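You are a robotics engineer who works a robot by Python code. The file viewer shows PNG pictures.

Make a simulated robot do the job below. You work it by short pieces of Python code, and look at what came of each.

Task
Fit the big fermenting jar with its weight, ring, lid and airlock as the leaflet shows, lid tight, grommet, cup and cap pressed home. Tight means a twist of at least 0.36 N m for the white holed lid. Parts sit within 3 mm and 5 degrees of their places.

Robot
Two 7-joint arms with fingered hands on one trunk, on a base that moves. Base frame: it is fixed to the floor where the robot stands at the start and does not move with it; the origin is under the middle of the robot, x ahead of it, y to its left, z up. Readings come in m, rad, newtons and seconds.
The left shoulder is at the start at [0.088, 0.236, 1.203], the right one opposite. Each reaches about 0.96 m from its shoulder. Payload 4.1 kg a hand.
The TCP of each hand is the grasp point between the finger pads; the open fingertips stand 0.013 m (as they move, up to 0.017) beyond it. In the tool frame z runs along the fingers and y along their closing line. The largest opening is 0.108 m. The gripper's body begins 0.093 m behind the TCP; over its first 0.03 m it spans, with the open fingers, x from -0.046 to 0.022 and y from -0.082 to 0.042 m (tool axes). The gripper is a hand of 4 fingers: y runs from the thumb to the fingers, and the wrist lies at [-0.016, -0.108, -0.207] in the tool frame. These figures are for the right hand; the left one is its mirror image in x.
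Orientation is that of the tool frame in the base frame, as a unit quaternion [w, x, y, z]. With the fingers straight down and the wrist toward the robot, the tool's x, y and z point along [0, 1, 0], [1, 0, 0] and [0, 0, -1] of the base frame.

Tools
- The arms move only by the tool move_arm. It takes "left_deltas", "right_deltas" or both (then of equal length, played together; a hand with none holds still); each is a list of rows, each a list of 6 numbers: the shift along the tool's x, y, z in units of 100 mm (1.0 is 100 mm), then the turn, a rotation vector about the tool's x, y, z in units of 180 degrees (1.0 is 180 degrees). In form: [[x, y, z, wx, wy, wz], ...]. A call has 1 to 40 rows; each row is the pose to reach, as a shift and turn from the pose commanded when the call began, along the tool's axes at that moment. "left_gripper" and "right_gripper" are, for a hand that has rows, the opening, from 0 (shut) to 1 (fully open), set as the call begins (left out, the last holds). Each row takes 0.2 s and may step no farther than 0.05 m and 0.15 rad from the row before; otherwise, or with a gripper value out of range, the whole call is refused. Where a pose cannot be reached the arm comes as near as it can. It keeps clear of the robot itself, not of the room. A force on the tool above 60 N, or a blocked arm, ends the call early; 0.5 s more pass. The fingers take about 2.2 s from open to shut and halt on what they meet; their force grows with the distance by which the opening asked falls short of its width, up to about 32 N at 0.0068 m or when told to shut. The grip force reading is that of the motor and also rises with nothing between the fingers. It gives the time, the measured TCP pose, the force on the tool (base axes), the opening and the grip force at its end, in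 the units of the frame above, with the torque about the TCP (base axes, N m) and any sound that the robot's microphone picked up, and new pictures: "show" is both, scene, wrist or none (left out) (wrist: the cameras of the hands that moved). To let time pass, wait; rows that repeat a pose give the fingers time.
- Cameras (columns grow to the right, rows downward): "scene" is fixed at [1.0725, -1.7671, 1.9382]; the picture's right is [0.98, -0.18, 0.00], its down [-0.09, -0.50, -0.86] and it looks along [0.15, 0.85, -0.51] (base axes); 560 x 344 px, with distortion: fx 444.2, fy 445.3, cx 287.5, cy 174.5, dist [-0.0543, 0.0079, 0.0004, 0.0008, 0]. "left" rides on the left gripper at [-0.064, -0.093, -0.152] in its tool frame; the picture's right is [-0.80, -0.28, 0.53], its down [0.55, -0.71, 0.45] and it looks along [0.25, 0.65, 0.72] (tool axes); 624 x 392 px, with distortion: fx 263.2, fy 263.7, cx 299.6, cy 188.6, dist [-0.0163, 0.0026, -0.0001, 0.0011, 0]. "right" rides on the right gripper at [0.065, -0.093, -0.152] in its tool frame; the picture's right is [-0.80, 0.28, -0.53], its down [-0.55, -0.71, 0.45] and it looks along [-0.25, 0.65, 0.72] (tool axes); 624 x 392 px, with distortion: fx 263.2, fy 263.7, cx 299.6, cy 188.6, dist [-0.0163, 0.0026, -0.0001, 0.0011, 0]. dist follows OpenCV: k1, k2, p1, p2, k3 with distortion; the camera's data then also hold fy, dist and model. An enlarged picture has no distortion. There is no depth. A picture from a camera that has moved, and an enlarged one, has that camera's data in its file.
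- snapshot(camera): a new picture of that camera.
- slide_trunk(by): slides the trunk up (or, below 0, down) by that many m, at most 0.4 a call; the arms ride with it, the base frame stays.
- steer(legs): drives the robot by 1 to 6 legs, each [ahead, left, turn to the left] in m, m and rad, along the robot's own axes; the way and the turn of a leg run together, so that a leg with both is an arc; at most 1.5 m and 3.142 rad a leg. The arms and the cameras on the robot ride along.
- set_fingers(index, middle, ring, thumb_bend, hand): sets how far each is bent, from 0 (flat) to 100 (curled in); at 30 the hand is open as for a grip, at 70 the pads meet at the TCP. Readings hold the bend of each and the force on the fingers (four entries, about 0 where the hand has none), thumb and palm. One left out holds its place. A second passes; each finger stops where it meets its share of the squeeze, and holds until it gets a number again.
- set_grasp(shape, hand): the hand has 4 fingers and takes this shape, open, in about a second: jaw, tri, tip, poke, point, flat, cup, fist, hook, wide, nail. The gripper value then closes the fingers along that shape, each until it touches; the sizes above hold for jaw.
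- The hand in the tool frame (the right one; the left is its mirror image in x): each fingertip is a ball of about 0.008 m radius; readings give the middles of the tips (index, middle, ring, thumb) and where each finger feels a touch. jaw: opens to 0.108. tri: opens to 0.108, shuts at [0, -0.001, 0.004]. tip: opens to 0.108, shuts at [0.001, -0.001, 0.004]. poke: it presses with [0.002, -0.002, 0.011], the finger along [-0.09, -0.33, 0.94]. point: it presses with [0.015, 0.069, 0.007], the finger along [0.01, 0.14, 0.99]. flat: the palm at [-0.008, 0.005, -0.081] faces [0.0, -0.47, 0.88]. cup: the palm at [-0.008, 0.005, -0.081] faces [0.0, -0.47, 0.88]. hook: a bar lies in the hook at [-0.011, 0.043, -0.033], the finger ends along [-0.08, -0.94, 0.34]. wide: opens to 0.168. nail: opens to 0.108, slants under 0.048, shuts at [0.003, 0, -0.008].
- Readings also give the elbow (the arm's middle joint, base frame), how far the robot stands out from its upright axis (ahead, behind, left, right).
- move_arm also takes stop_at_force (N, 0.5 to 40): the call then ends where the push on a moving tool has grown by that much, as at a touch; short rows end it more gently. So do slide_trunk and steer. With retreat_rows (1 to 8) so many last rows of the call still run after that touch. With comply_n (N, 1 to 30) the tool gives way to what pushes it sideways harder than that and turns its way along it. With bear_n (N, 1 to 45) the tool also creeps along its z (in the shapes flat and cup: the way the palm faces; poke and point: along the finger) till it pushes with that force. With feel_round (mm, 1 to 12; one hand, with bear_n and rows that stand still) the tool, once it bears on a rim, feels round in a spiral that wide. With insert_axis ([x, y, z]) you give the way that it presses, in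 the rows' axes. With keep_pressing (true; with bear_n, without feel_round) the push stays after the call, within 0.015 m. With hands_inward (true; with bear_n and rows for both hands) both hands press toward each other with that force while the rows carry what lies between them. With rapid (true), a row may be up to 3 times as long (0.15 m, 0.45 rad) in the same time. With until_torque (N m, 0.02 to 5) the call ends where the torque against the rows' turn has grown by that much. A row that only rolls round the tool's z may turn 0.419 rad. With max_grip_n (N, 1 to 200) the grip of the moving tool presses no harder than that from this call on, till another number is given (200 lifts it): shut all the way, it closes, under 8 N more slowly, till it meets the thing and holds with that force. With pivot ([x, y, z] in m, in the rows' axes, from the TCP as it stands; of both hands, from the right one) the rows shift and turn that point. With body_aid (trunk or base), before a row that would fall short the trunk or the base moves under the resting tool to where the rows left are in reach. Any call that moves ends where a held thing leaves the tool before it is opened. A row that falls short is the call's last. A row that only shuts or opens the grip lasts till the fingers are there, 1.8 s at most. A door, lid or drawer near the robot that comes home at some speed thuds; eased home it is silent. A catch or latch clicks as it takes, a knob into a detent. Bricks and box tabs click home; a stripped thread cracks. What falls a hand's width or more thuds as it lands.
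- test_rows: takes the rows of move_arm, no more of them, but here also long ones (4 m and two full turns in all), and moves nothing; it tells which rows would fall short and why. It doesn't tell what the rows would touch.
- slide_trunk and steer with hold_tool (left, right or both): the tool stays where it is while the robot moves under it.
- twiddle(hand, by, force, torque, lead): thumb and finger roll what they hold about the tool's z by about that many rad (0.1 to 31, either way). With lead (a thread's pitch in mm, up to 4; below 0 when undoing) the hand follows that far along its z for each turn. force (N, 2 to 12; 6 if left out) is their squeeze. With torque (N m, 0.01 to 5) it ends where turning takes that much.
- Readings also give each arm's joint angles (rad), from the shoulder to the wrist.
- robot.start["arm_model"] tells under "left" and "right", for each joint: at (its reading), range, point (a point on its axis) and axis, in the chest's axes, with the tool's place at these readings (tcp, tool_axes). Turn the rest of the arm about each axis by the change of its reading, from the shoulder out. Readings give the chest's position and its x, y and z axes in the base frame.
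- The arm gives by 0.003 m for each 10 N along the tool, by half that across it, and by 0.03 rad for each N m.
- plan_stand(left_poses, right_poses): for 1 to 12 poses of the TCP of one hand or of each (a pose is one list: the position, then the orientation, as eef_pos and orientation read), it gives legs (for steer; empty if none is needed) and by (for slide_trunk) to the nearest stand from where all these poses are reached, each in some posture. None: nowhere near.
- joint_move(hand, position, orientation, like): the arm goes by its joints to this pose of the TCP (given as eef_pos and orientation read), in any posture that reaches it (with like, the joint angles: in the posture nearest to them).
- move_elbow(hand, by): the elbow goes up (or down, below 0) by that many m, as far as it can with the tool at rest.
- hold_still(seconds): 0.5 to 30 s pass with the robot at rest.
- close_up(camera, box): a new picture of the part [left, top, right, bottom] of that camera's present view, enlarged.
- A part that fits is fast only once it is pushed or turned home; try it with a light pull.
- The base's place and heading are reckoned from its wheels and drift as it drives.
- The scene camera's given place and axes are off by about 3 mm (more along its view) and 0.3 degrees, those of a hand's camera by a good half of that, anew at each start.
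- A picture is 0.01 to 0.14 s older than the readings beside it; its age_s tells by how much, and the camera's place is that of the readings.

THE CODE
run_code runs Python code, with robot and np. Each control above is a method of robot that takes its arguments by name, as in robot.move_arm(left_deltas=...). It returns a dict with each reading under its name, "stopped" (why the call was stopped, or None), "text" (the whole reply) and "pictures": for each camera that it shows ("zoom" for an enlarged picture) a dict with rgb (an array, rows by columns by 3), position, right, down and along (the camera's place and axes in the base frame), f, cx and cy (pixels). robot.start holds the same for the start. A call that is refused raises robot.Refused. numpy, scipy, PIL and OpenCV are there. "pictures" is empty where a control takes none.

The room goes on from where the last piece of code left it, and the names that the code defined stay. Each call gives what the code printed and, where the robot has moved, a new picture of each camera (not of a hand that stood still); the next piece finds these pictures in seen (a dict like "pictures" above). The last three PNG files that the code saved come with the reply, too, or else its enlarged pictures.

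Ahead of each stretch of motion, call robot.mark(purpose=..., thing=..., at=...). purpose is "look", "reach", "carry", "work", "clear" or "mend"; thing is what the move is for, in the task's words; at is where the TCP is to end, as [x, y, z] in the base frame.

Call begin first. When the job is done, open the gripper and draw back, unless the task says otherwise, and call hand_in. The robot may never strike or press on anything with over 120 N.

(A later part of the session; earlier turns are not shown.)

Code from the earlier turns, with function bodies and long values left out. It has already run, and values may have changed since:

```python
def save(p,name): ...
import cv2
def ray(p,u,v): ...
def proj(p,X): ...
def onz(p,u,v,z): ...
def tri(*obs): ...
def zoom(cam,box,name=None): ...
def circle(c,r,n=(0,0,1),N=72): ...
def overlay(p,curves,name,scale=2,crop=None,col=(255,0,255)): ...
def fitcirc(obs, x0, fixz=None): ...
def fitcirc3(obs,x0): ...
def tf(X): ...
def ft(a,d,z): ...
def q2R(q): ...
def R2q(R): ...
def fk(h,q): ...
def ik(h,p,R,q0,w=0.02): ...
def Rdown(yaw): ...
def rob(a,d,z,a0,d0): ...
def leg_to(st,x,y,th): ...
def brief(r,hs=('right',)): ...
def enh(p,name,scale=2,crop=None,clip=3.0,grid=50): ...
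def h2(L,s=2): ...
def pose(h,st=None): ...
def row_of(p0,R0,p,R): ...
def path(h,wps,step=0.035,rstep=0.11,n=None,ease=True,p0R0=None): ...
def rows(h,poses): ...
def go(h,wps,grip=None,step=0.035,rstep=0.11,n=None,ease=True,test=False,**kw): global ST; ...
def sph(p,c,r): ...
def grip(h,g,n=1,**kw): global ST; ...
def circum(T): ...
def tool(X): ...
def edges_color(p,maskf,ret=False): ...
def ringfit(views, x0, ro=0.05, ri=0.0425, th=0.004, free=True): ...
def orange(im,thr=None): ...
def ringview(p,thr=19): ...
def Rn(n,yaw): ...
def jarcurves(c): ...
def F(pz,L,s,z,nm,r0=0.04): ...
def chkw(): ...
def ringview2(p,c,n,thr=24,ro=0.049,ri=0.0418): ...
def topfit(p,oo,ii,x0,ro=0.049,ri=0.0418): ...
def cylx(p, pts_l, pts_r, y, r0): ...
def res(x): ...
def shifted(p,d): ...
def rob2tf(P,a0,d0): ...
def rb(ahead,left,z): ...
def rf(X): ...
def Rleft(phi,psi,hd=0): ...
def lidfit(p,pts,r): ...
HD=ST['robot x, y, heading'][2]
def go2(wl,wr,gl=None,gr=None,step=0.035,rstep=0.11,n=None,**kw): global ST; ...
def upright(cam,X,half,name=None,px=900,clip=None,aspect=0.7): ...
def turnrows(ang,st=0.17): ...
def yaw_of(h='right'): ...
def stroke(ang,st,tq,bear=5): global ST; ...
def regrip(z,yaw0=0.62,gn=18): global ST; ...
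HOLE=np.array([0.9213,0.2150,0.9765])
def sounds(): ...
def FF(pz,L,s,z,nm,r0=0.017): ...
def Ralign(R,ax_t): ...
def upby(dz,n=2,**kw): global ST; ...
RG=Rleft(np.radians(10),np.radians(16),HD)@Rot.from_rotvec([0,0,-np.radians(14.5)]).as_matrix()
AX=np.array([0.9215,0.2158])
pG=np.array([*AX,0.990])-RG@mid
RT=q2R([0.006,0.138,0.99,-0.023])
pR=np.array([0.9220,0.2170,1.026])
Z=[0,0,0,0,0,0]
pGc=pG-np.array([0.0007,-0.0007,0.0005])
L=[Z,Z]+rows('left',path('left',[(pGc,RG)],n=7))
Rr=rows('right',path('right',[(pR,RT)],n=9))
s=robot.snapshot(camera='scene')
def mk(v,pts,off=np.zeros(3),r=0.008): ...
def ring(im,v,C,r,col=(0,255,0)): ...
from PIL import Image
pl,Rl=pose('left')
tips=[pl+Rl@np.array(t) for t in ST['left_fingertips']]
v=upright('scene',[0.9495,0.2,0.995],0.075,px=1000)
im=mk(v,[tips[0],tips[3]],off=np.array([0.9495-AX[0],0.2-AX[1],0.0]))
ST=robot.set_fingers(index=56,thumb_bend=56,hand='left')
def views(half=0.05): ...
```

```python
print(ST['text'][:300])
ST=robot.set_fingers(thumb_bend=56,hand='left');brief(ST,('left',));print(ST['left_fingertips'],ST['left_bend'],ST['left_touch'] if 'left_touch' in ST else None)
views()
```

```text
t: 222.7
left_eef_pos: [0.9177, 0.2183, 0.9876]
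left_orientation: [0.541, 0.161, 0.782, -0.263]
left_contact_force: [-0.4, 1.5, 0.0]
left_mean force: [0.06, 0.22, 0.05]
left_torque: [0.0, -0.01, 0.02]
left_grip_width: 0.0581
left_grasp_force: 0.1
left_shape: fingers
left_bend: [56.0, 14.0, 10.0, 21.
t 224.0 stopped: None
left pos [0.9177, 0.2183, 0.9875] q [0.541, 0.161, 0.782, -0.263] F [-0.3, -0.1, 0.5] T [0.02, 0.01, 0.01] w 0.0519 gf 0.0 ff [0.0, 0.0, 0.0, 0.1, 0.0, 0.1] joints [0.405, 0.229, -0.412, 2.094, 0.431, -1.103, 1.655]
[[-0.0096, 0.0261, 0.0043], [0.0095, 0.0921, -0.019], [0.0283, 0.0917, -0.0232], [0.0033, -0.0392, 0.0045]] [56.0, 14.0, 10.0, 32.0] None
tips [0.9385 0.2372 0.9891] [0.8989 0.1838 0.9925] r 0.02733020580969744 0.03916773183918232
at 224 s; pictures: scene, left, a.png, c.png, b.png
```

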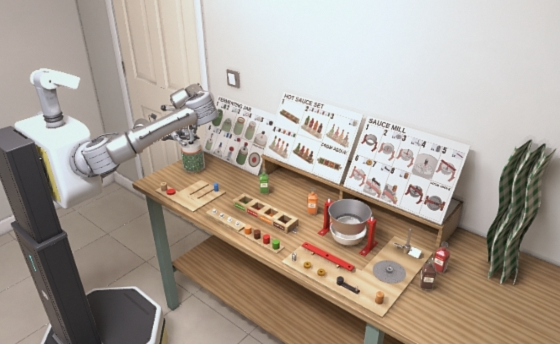

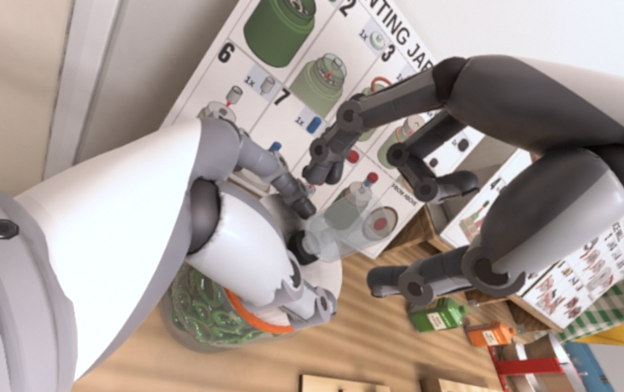

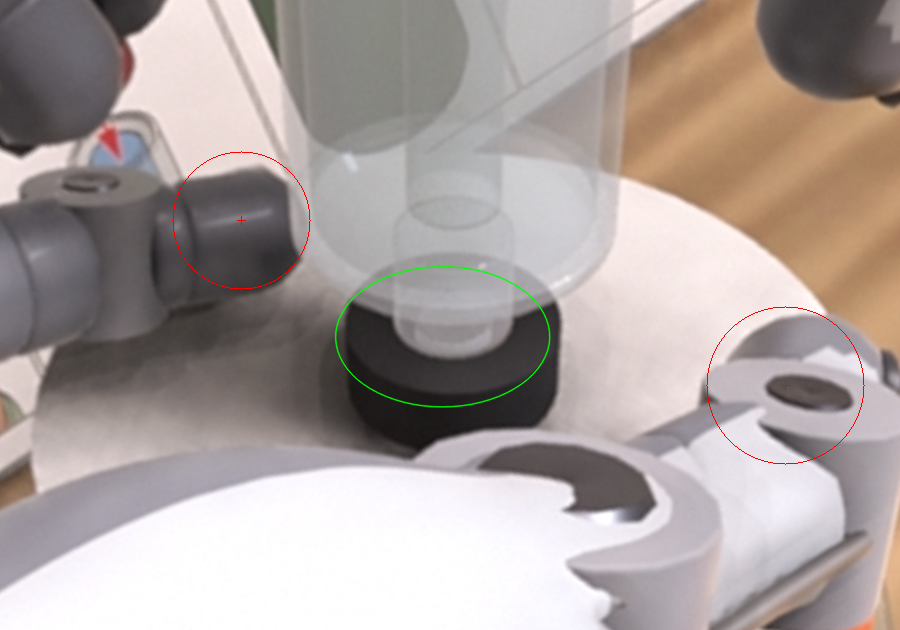

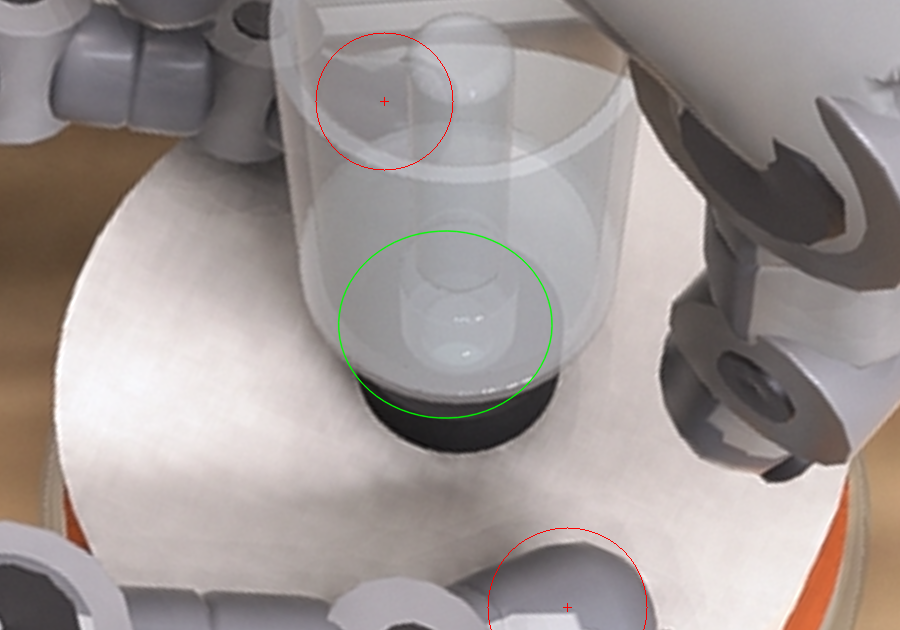

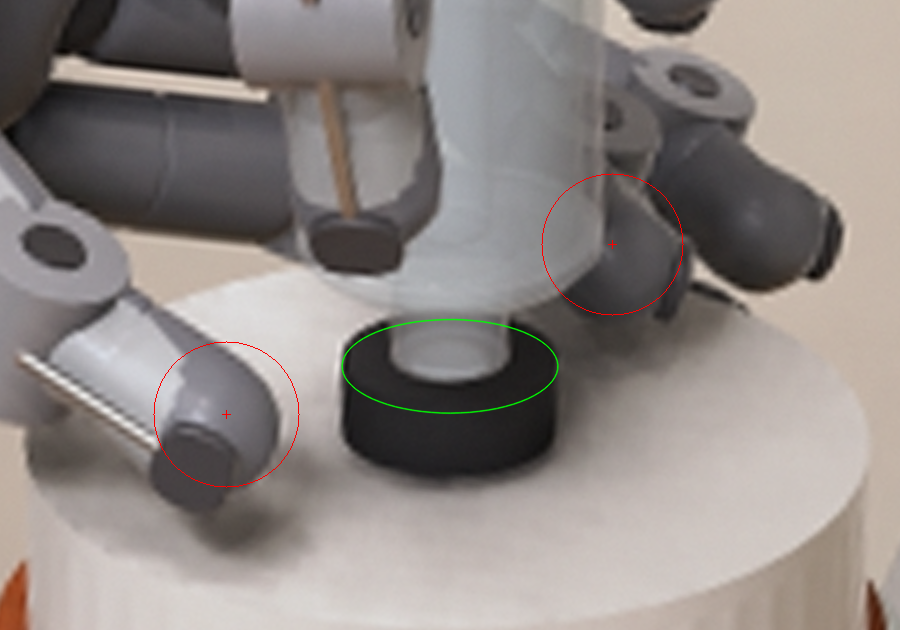

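```python
def shift(h,d,n=1,hold=0,**kw):
    global ST
    p,R=pose(h);d=np.array(d,float)
    rw=[[*(R.T@(d*(i+1)/n)*10),0,0,0] for i in range(n)];rw+= [rw[-1]]*hold
    ST=robot.move_arm(**{h+'_deltas':rw},**kw);brief(ST,(h,));sounds();return ST
shift('left',[0.0002,-0.0008,-0.0023],n=2)
print(ST['left_fingertips'],ST['left_bend'])
ST=robot.set_fingers(thumb_bend=60,hand='left');brief(ST,('left',));print(ST['left_fingertips'],ST['left_bend'],ST['left_touch'] if 'left_touch' in ST else None)
views()
```

```text
t 224.9 stopped: None
left pos [0.9183, 0.2159, 0.985] q [0.541, 0.161, 0.782, -0.263] F [-0.7, 0.1, -0.1] T [0.0, -0.02, 0.03] w 0.0461 gf 0.1 ff [0.0, 0.1, 0.0, 0.0, 0.0, 0.0] joints [0.401, 0.225, -0.414, 2.093, 0.428, -1.1, 1.653]
[[-0.0096, 0.0261, 0.0043], [0.0095, 0.0921, -0.019], [0.0283, 0.0917, -0.0232], [0.0022, -0.034, 0.0058]] [56.0, 14.0, 10.0, 35.0]
t 226.1 stopped: None
left pos [0.9183, 0.2159, 0.9851] q [0.541, 0.161, 0.782, -0.263] F [0.3, 0.4, 0.1] T [-0.02, 0.02, 0.0] w 0.0344 gf 0.2 ff [0.1, 0.0, 0.0, 0.1, 0.0, 0.1] joints [0.401, 0.225, -0.414, 2.093, 0.428, -1.1, 1.653]
[[-0.0096, 0.0261, 0.0043], [0.0095, 0.0921, -0.019], [0.0283, 0.0917, -0.0232], [0.0013, -0.022, 0.0023]] [56.0, 14.0, 10.0, 61.0] None
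tips [0.9391 0.2348 0.9867] [0.9078 0.1967 0.9885] r 0.025895229333625012 0.02352380015539057
at 226 s; pictures: scene, left, a.png, c.png, b.png
```

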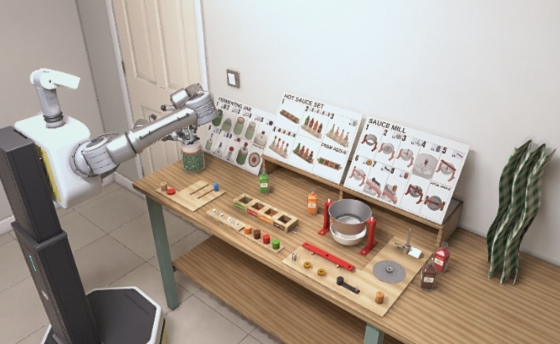

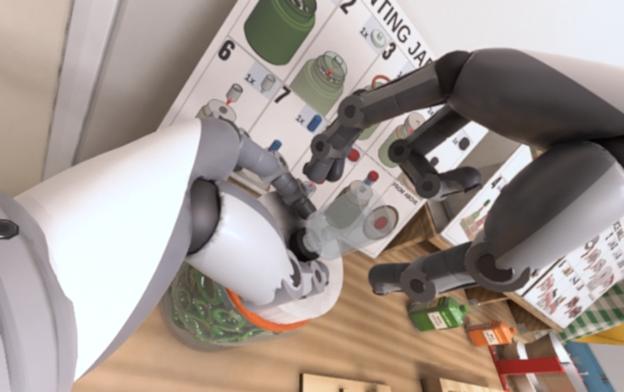

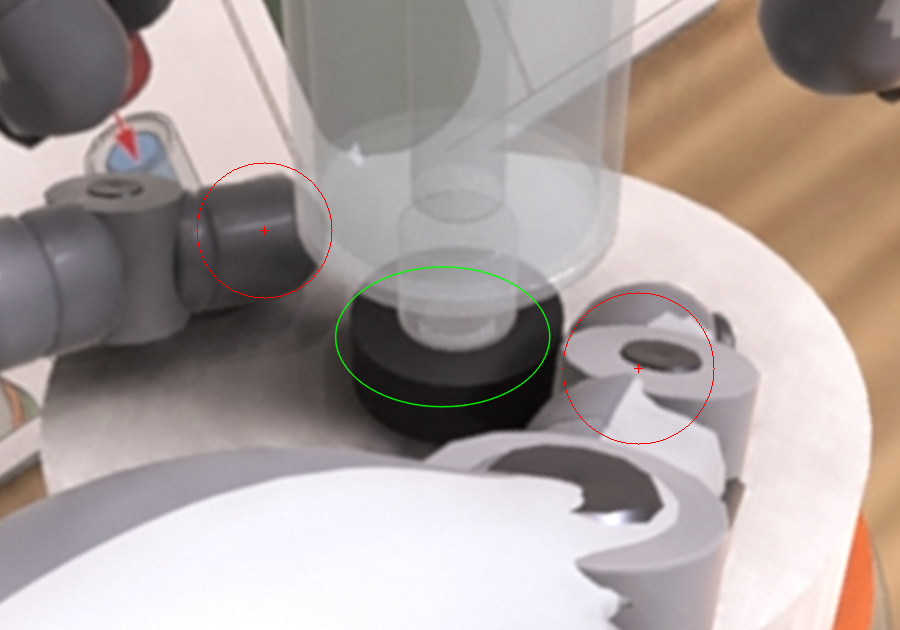

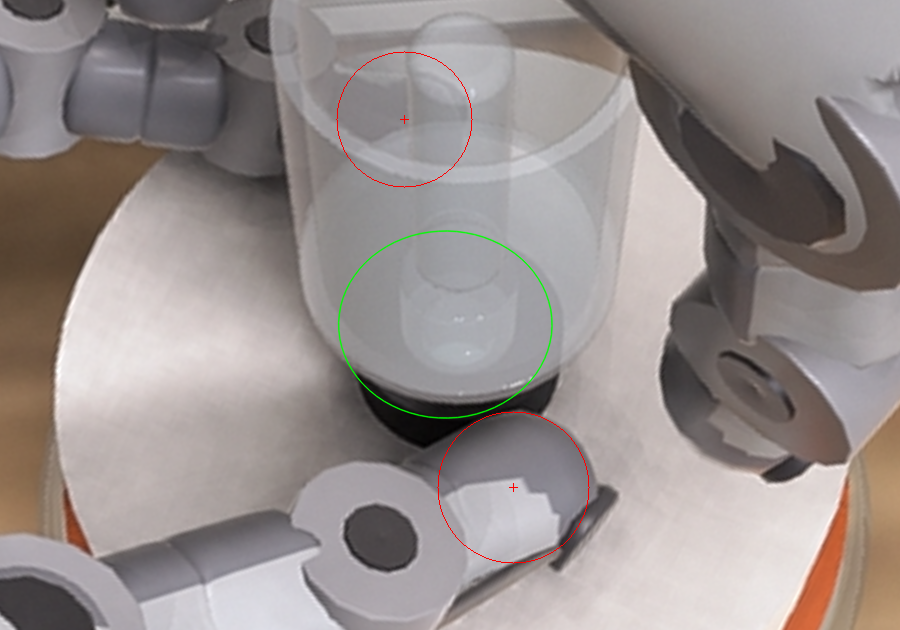

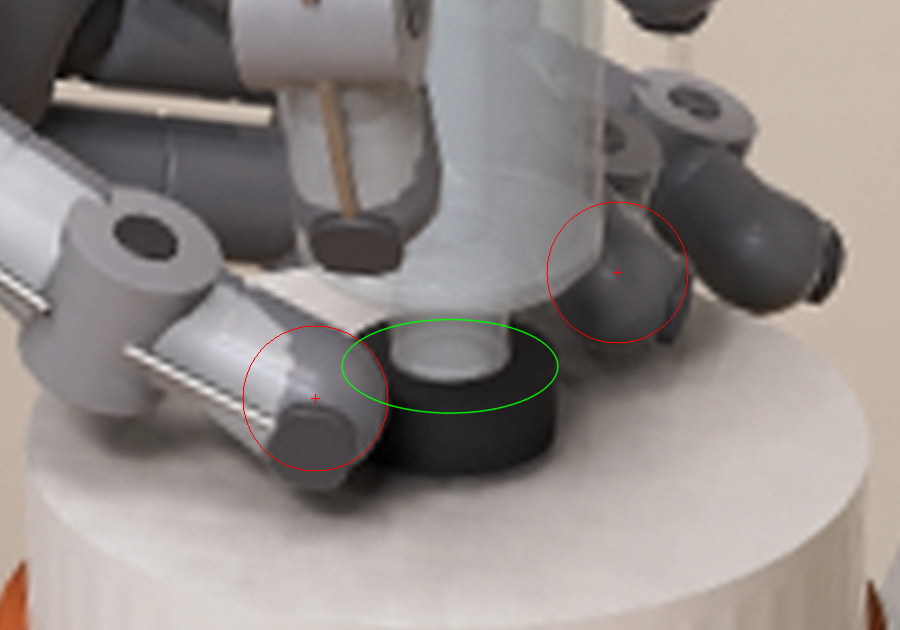

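```python
robot.mark(purpose='mend',thing='grommet',at=[0.918,0.216,0.983])
ST=robot.set_fingers(index=76,thumb_bend=76,hand='left');brief(ST,('left',));sounds();print(ST['left_fingertips'],ST['left_bend'],ST.get('left_touch'))
views()
```

```text
t 227.1 stopped: None
left pos [0.9166, 0.214, 0.9884] q [0.541, 0.163, 0.781, -0.265] F [-3.0, -6.4, 7.2] T [-0.1, 0.04, 0.0] w 0.0079 gf 16.8 ff [10.2, 0.0, 0.0, 0.1, 22.3, 0.2] joints [0.403, 0.225, -0.414, 2.096, 0.431, -1.101, 1.656]
>> left_mean force: [-2.28, -3.82, 2.89]
>> right_mean force: [-0.02, -0.1, 0.05]
>> heard: snap, pop
[[-0.0107, 0.0142, 0.003], [0.0095, 0.0921, -0.019], [0.0283, 0.0917, -0.0232], [-0.0007, -0.0073, 0.0032]] [67.0, 14.0, 10.0, 73.0] [[-0.0099, 0.0099, 0.0011], None, None, [0.0001, -0.0035, 0.0027]]
tips [0.9304 0.224  0.9942] [0.9153 0.2062 0.9899] r 0.01214032594109806 0.01137387309610548
at 227 s; pictures: scene, left, a.png, c.png, b.png
```

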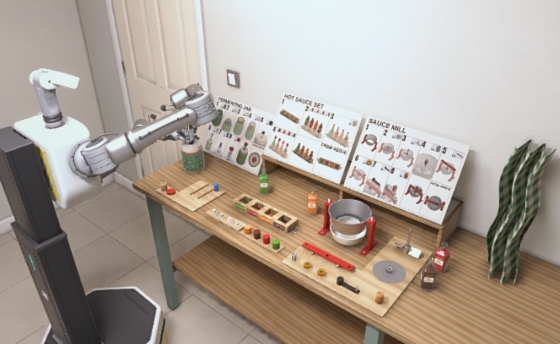

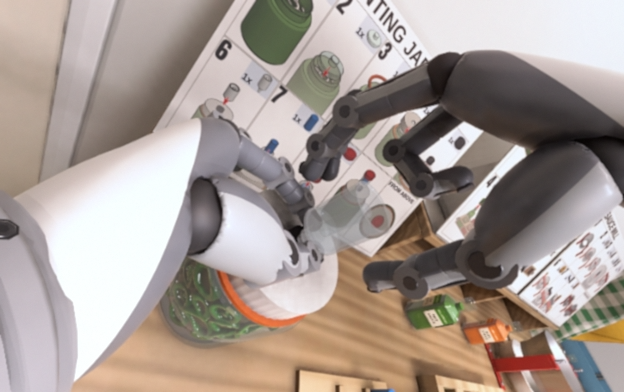

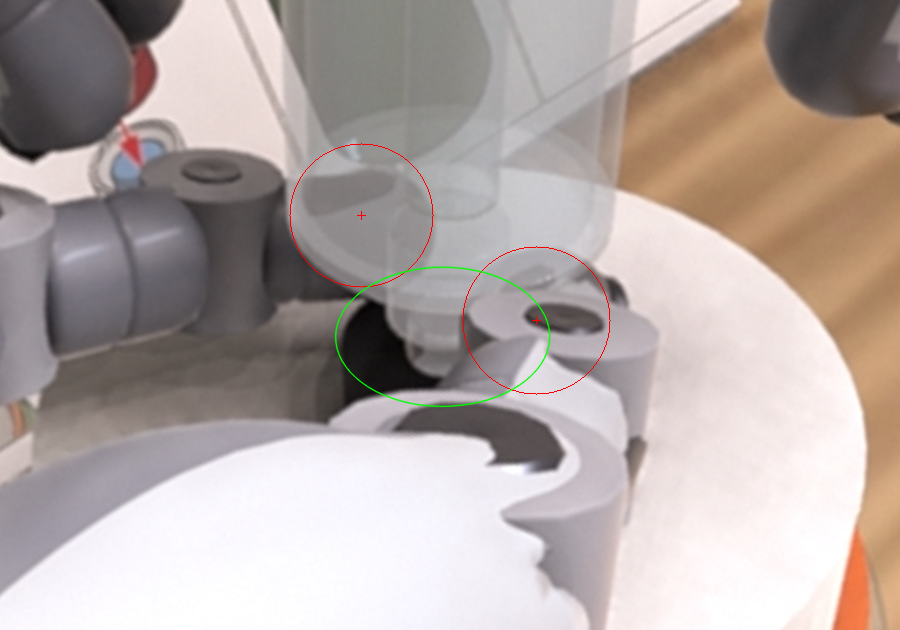

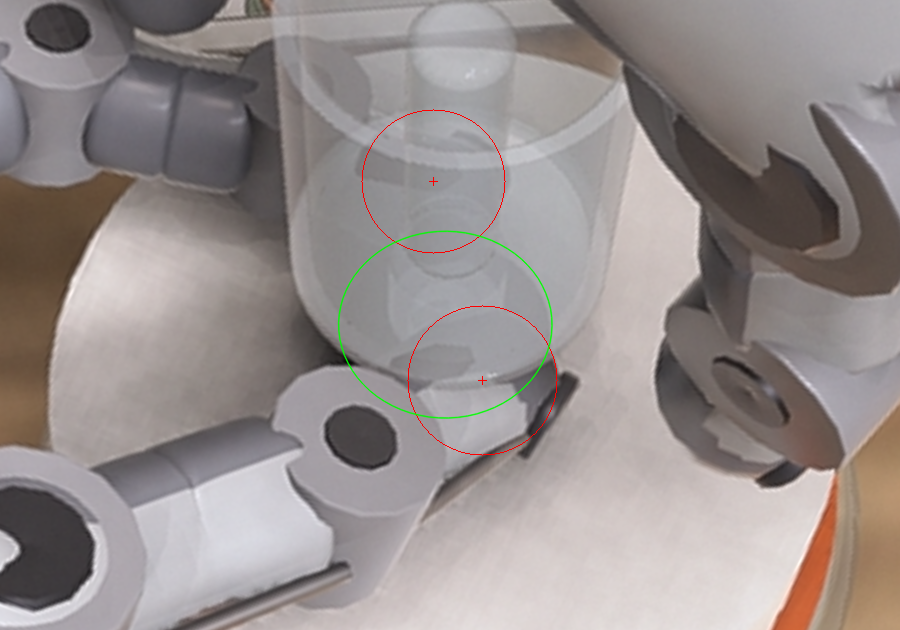

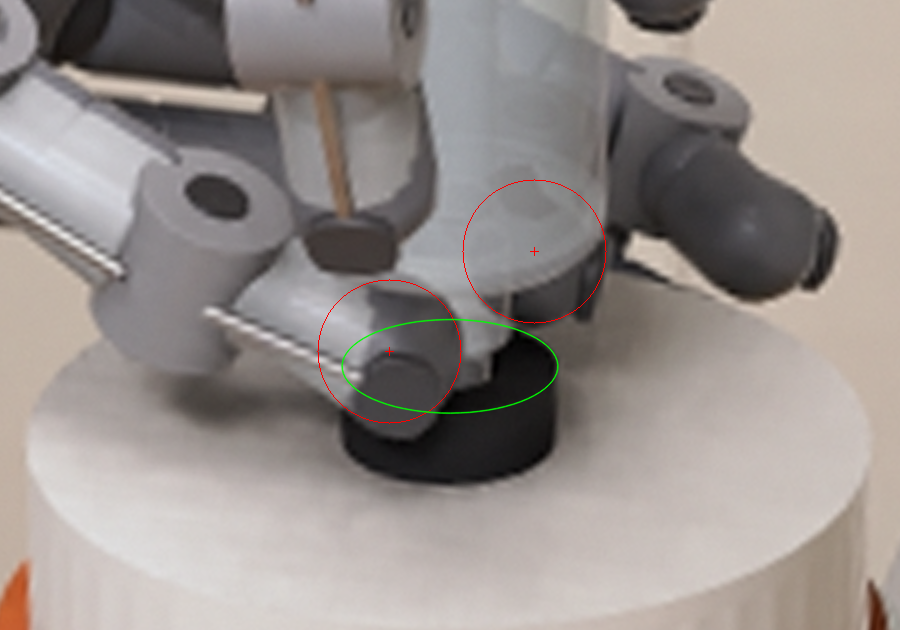

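```python
robot.mark(purpose='clear',thing='grommet',at=[0.918,0.216,0.985])
ST=robot.set_fingers(index=42,thumb_bend=42,hand='left');brief(ST,('left',));sounds();print(ST['left_fingertips'],ST['left_bend'],ST.get('left_touch'))
views()
```

```text
t 228.4 stopped: None
left pos [0.9178, 0.217, 0.9848] q [0.54, 0.162, 0.783, -0.265] F [-0.6, -0.7, 1.5] T [0.03, -0.04, 0.01] w 0.0784 gf 1.3 ff [1.8, 0.0, 0.1, 0.0, 0.1, 0.0] joints [0.403, 0.225, -0.414, 2.093, 0.429, -1.101, 1.655]
>> left_mean force: [-0.85, -1.68, 2.56]
>> right_mean force: [0.21, -0.01, 0.21]
[[-0.0094, 0.0459, 0.0042], [0.0095, 0.0921, -0.019], [0.0283, 0.0917, -0.0232], [0.0053, -0.0462, 0.0036]] [42.0, 14.0, 10.0, 31.0] [[-0.0031, 0.0466, 0.0059], None, None, None]
tips [0.9492 0.2519 0.9814] [0.8937 0.1774 0.9899] r 0.04547307357992678 0.04740857020769694
at 228 s; pictures: scene, left, a.png, c.png, b.png
```

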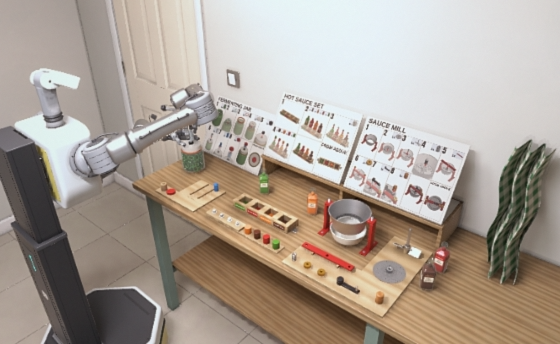

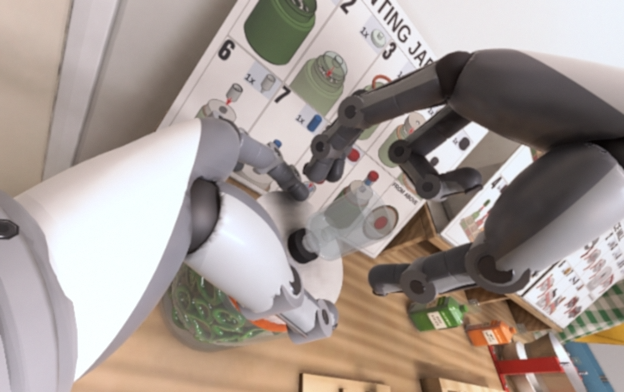

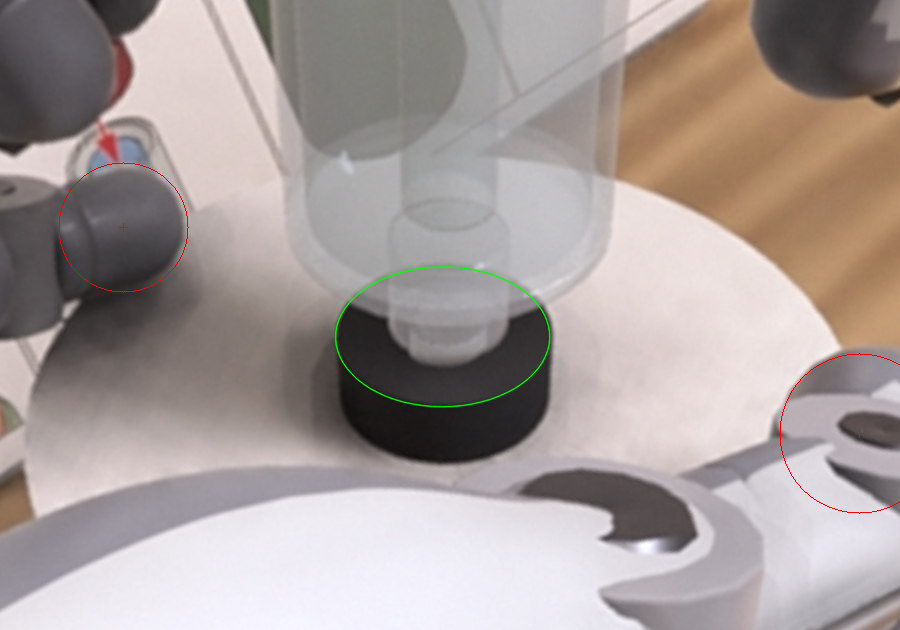

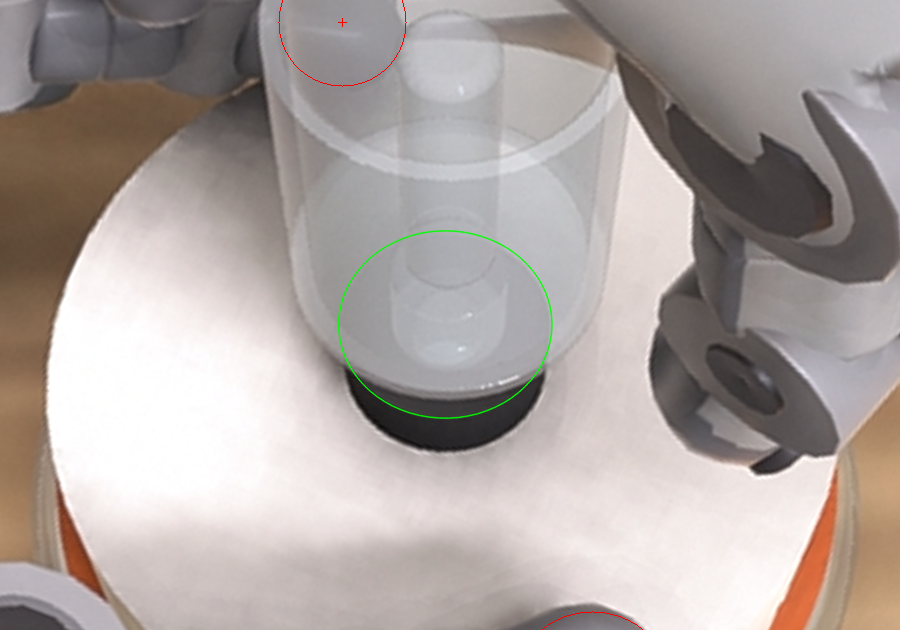

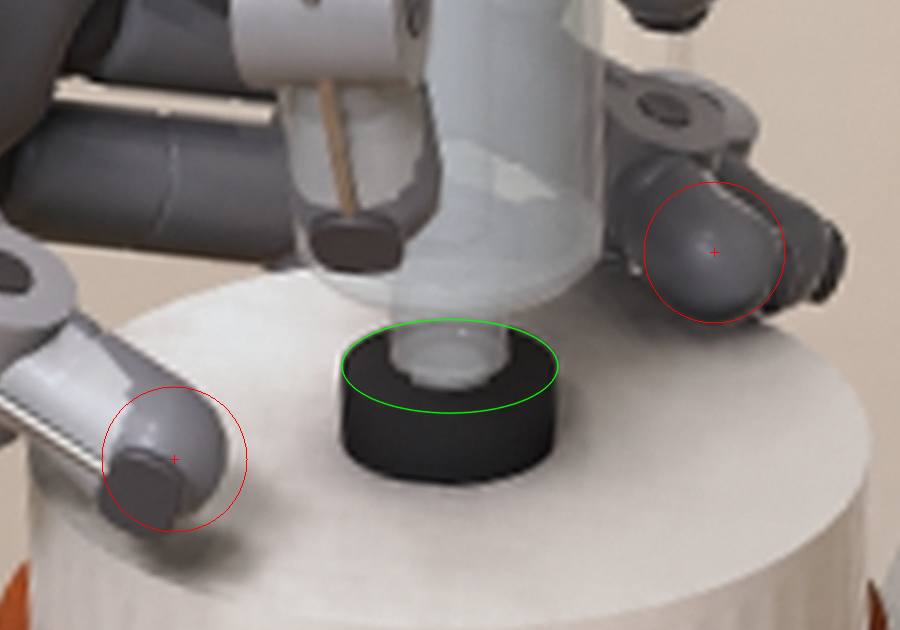

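```python
pl,Rl=pose('left');zh=np.array([Rl[0,2],Rl[1,2],0]);zh/=np.linalg.norm(zh)
wl=[(pl-0.038*zh+[0,0,0.006],Rl),(pl-0.095*zh+[0,0,-0.055],Rl)]
RP=Rdown(HD+0.55)
wr=[(np.array([0.9240,0.2140,1.048]),RP),(np.array([0.9276,0.2047,1.063]),RP)]
L=rows('left',path('left',wl,n=7));Rr=rows('right',path('right',wr,n=7))
t=robot.test_rows(left_deltas=L,right_deltas=Rr);print(t['text'])
if 'every row is in reach' in t['text']:
    robot.mark(purpose='reach',thing='airlock',at=[0.9276,0.2047,1.063])
    ST=robot.move_arm(left_deltas=L,right_deltas=Rr);brief(ST,('left','right'));sounds()
    if ST['stopped'] is None:
        ST=robot.set_fingers(index=70,hand='right');brief(ST);print(ST['right_fingertips'],ST['right_bend'])
    AX=np.array([0.9218,0.2172])
    upright('left',[*AX,1.015],0.055,aspect=1.0,name='a.png')
    upright('scene',[0.9505,0.2,1.02],0.055,aspect=1.0,name='b.png')
    upright('right',[*AX,1.03],0.04,name='c.png')
```

```text
every row is in reach
left fingertips at the last pose, as now bent (base frame): [[0.874, 0.31, 0.926], [0.874, 0.36, 0.904], [0.864, 0.361, 0.888], [0.818, 0.235, 0.936]]
right fingertips at the last pose, as now bent (base frame): [[0.929, 0.244, 1.058], [0.947, 0.238, 1.058], [0.952, 0.189, 1.122], [0.921, 0.167, 1.059]]
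t 231.0 stopped: None
left pos [0.8438, 0.2742, 0.9315] q [0.539, 0.161, 0.783, -0.265] F [-0.8, -0.2, 0.2] T [-0.02, -0.01, 0.0] w 0.09 gf 0.0 ff [0.0, 0.1, 0.0, 0.0, 0.0, 0.1] joints [0.236, 0.382, -0.305, 2.119, 0.641, -0.967, 1.497]
right pos [0.9271, 0.2045, 1.0615] q [0.001, 0.142, 0.99, 0.0] F [-0.1, 0.3, 0.9] T [0.02, 0.0, 0.01] w 0.0585 gf 0.2 ff [0.0, 0.1, 0.0, 0.0, 0.1, 0.0] joints [1.765, 0.888, -1.532, 1.644, -1.655, 0.897, -2.456]
t 232.2 stopped: None
right pos [0.9271, 0.2045, 1.0615] q [0.001, 0.142, 0.99, 0.0] F [0.0, -0.2, -0.4] T [-0.01, 0.0, 0.01] w 0.0327 gf 0.0 ff [0.1, 0.1, 0.1, 0.0, 0.1, 0.0] joints [1.765, 0.888, -1.532, 1.644, -1.655, 0.897, -2.456]
[[0.0093, 0.0083, 0.0044], [-0.0089, 0.0382, 0.0043], [-0.0271, -0.0081, -0.0604], [-0.0042, -0.0378, 0.0025]] [69.0, 48.0, 95.0, 49.0]
at 232 s; pictures: scene, right, left, a.png, b.png, c.png
```

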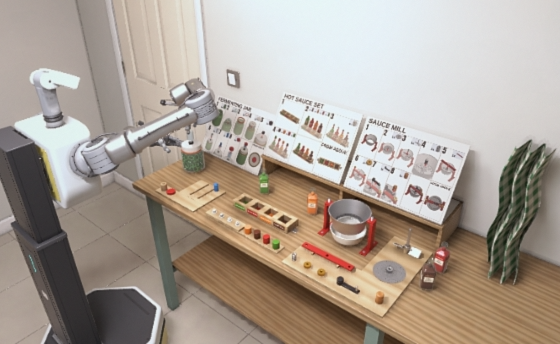

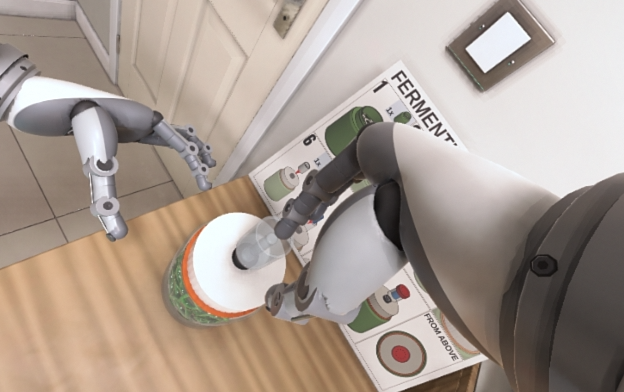

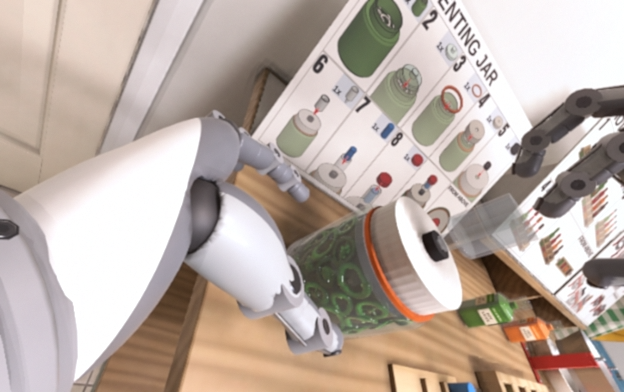

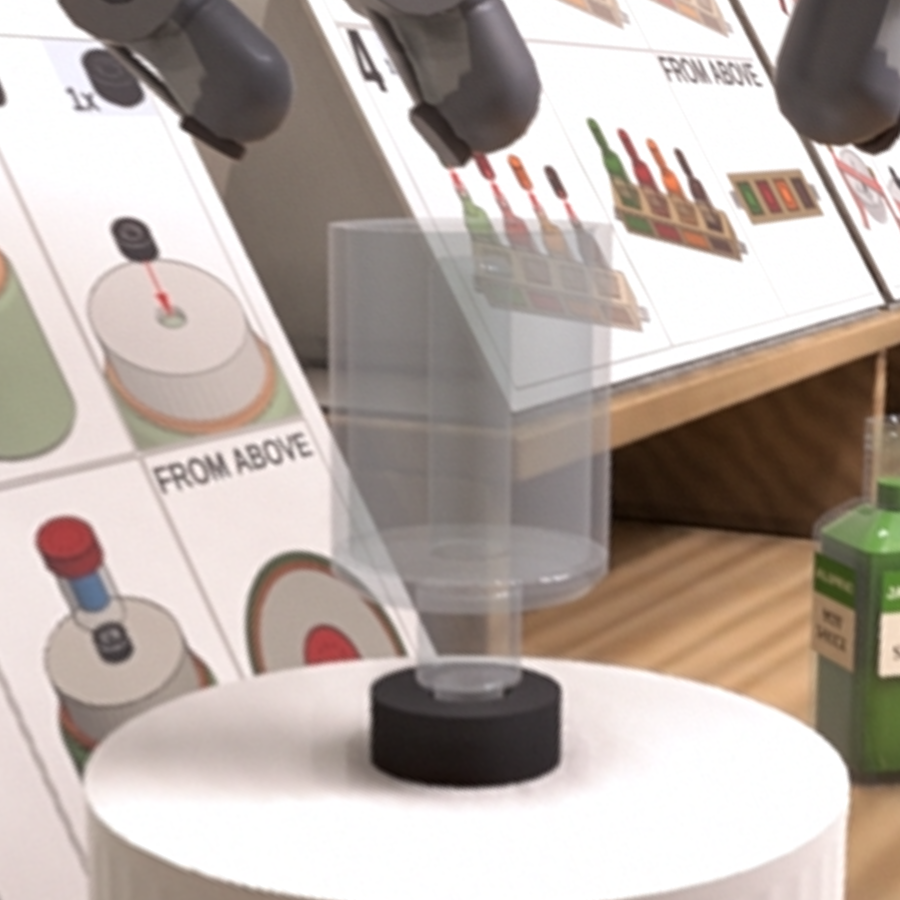

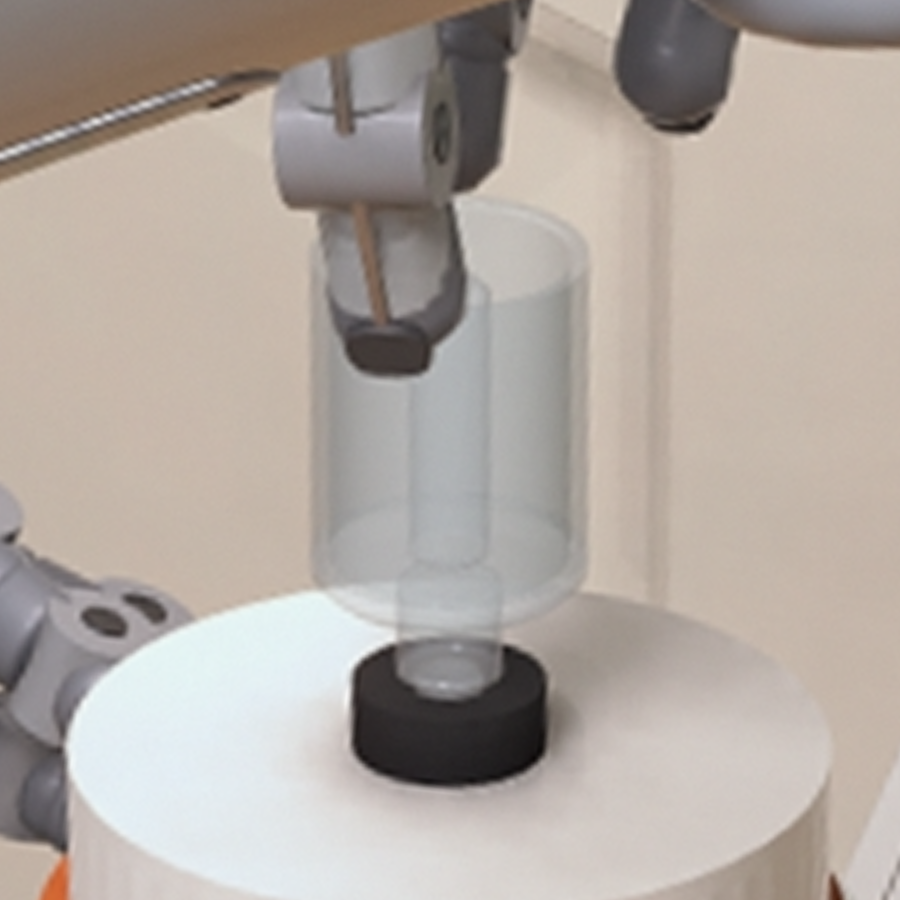

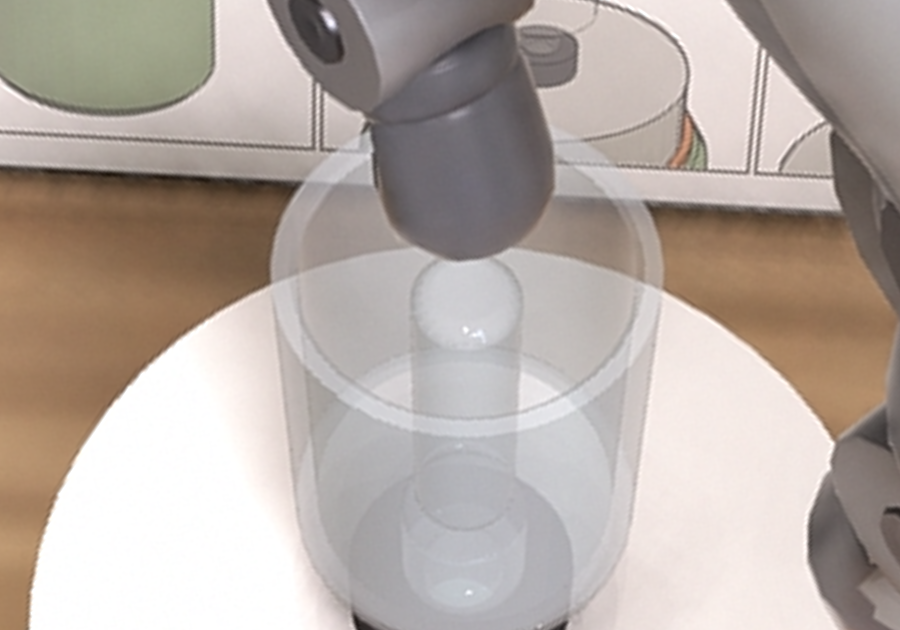

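```python
robot.mark(purpose='work',thing='airlock',at=[0.9270,0.2036,1.048])
p,R=pose('right')
ds=[[-0.0001,-0.0007,-0.004],[-0.0001,-0.0008,-0.007]]+[[-0.0001,-0.0008,-0.007-0.001*i] for i in range(1,12)]
rw=[[*(R.T@np.array(d)*10),0,0,0] for d in ds]
ST=robot.move_arm(right_deltas=rw,stop_at_force=13);brief(ST);sounds();print(ST['right_fingertips'],ST.get('right_touch'))
upright('left',[*AX,1.015],0.055,aspect=1.0,name='a.png')
upright('scene',[0.9505,0.2,1.02],0.055,aspect=1.0,name='b.png')
```

```text
t 235.3 stopped: None
right pos [0.928, 0.2026, 1.0501] q [-0.002, 0.141, 0.99, 0.002] F [-1.4, -1.6, 12.3] T [0.12, 0.1, 0.01] w 0.0326 gf 6.1 ff [11.6, 0.1, 0.0, 0.1, 0.1, 0.0] joints [1.754, 0.883, -1.557, 1.653, -1.676, 0.866, -2.435]
>> heard: snap, pop
[[0.0082, 0.0077, 0.005], [-0.0089, 0.0382, 0.0043], [-0.0271, -0.0081, -0.0604], [-0.0042, -0.0378, 0.0025]] [[0.01, 0.0083, 0.0134], None, None, None]
at 236 s; pictures: scene, right, a.png, b.png
```

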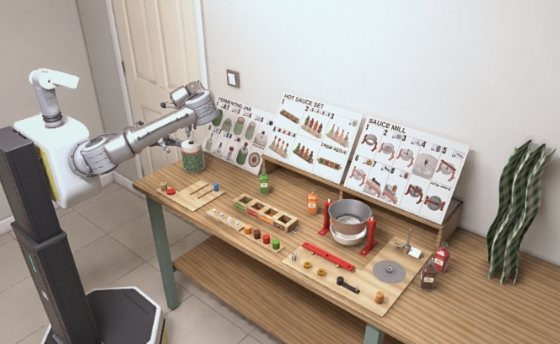

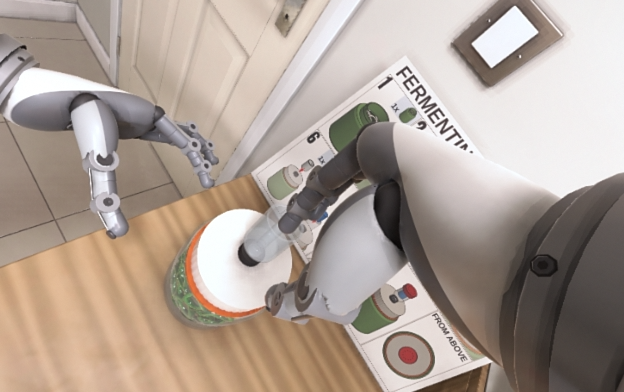

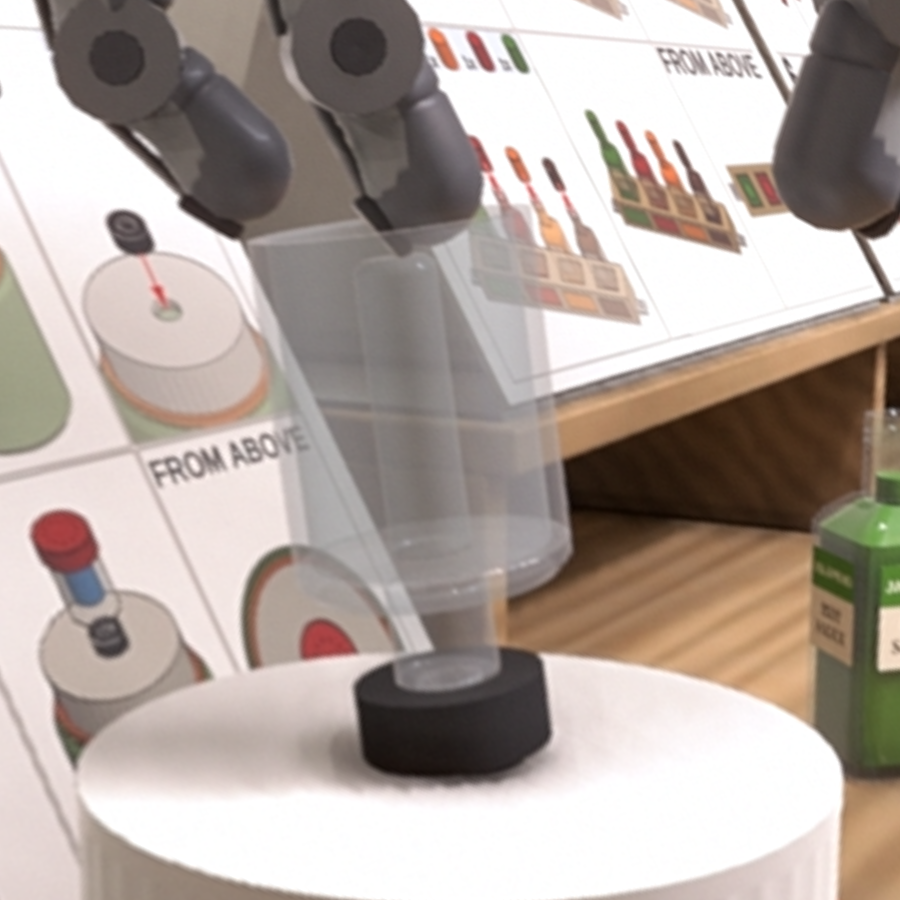

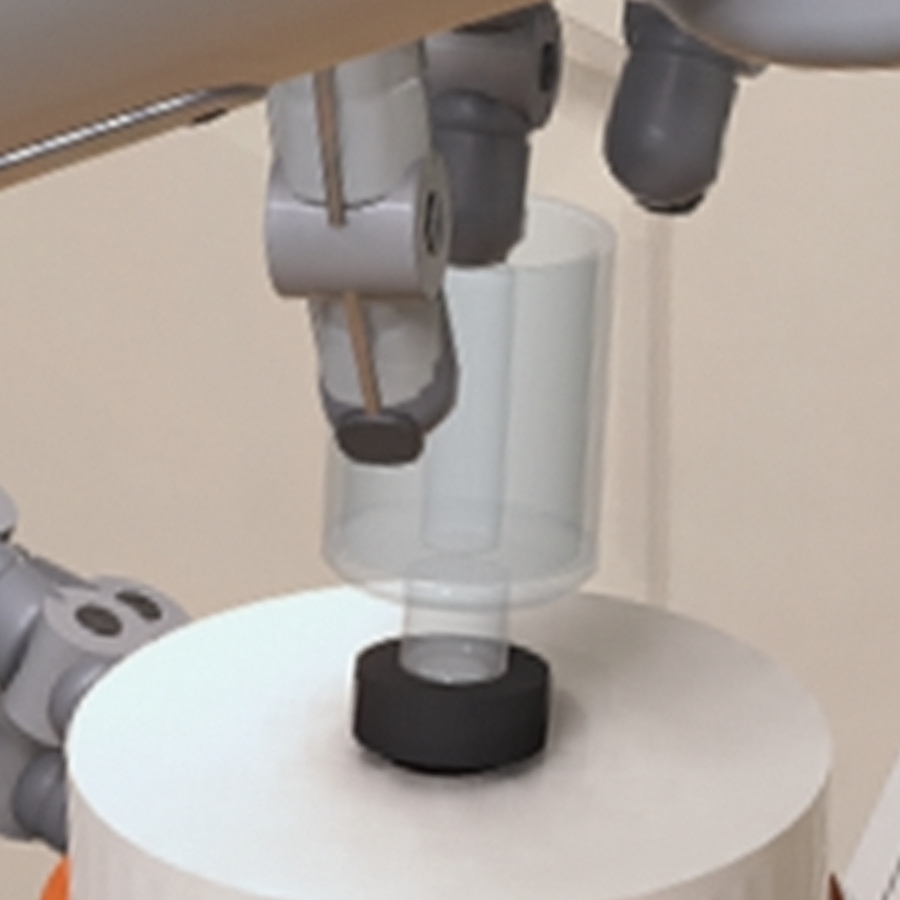

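```python
robot.mark(purpose='mend',thing='airlock',at=[0.9275,0.2035,1.066])
p,R=pose('right')
ds=[[0,0,z] for z in (0.0015,0.003,0.0045,0.006,0.0075,0.010,0.015,0.022)]
rw=[[*(R.T@np.array(d)*10),0,0,0] for d in ds]
ST=robot.move_arm(right_deltas=rw);brief(ST,('right','left'));sounds()
upright('left',[*AX,1.015],0.055,aspect=1.0,name='a.png')
upright('scene',[0.9505,0.2,1.02],0.055,aspect=1.0,name='b.png')
v=upright('right',[*AX,1.0],0.055);im=v['rgb'].copy();ring(im,v,[*AX,0.9837],0.012);ring(im,v,[*AX,0.973],0.047,(0,0,255));Image.fromarray(im).save('c.png')
```

```text
t 237.6 stopped: None
right pos [0.9275, 0.2045, 1.0665] q [0.0, 0.142, 0.99, 0.0] F [-0.4, 0.0, 0.2] T [0.0, 0.01, -0.01] w 0.0446 gf 0.1 ff [0.0, 0.0, 0.1, 0.0, 0.0, 0.1] joints [1.775, 0.89, -1.541, 1.644, -1.644, 0.894, -2.459]
left pos [0.8423, 0.2747, 0.9313] q [0.539, 0.161, 0.783, -0.265] F [0.6, 0.9, -0.2] T [0.0, 0.01, -0.01] w 0.09 gf 0.0 ff [0.1, 0.0, 0.1, 0.0, 0.0, 0.1] joints [0.234, 0.382, -0.305, 2.119, 0.642, -0.965, 1.496]
at 238 s; pictures: scene, right, a.png, b.png, c.png
```

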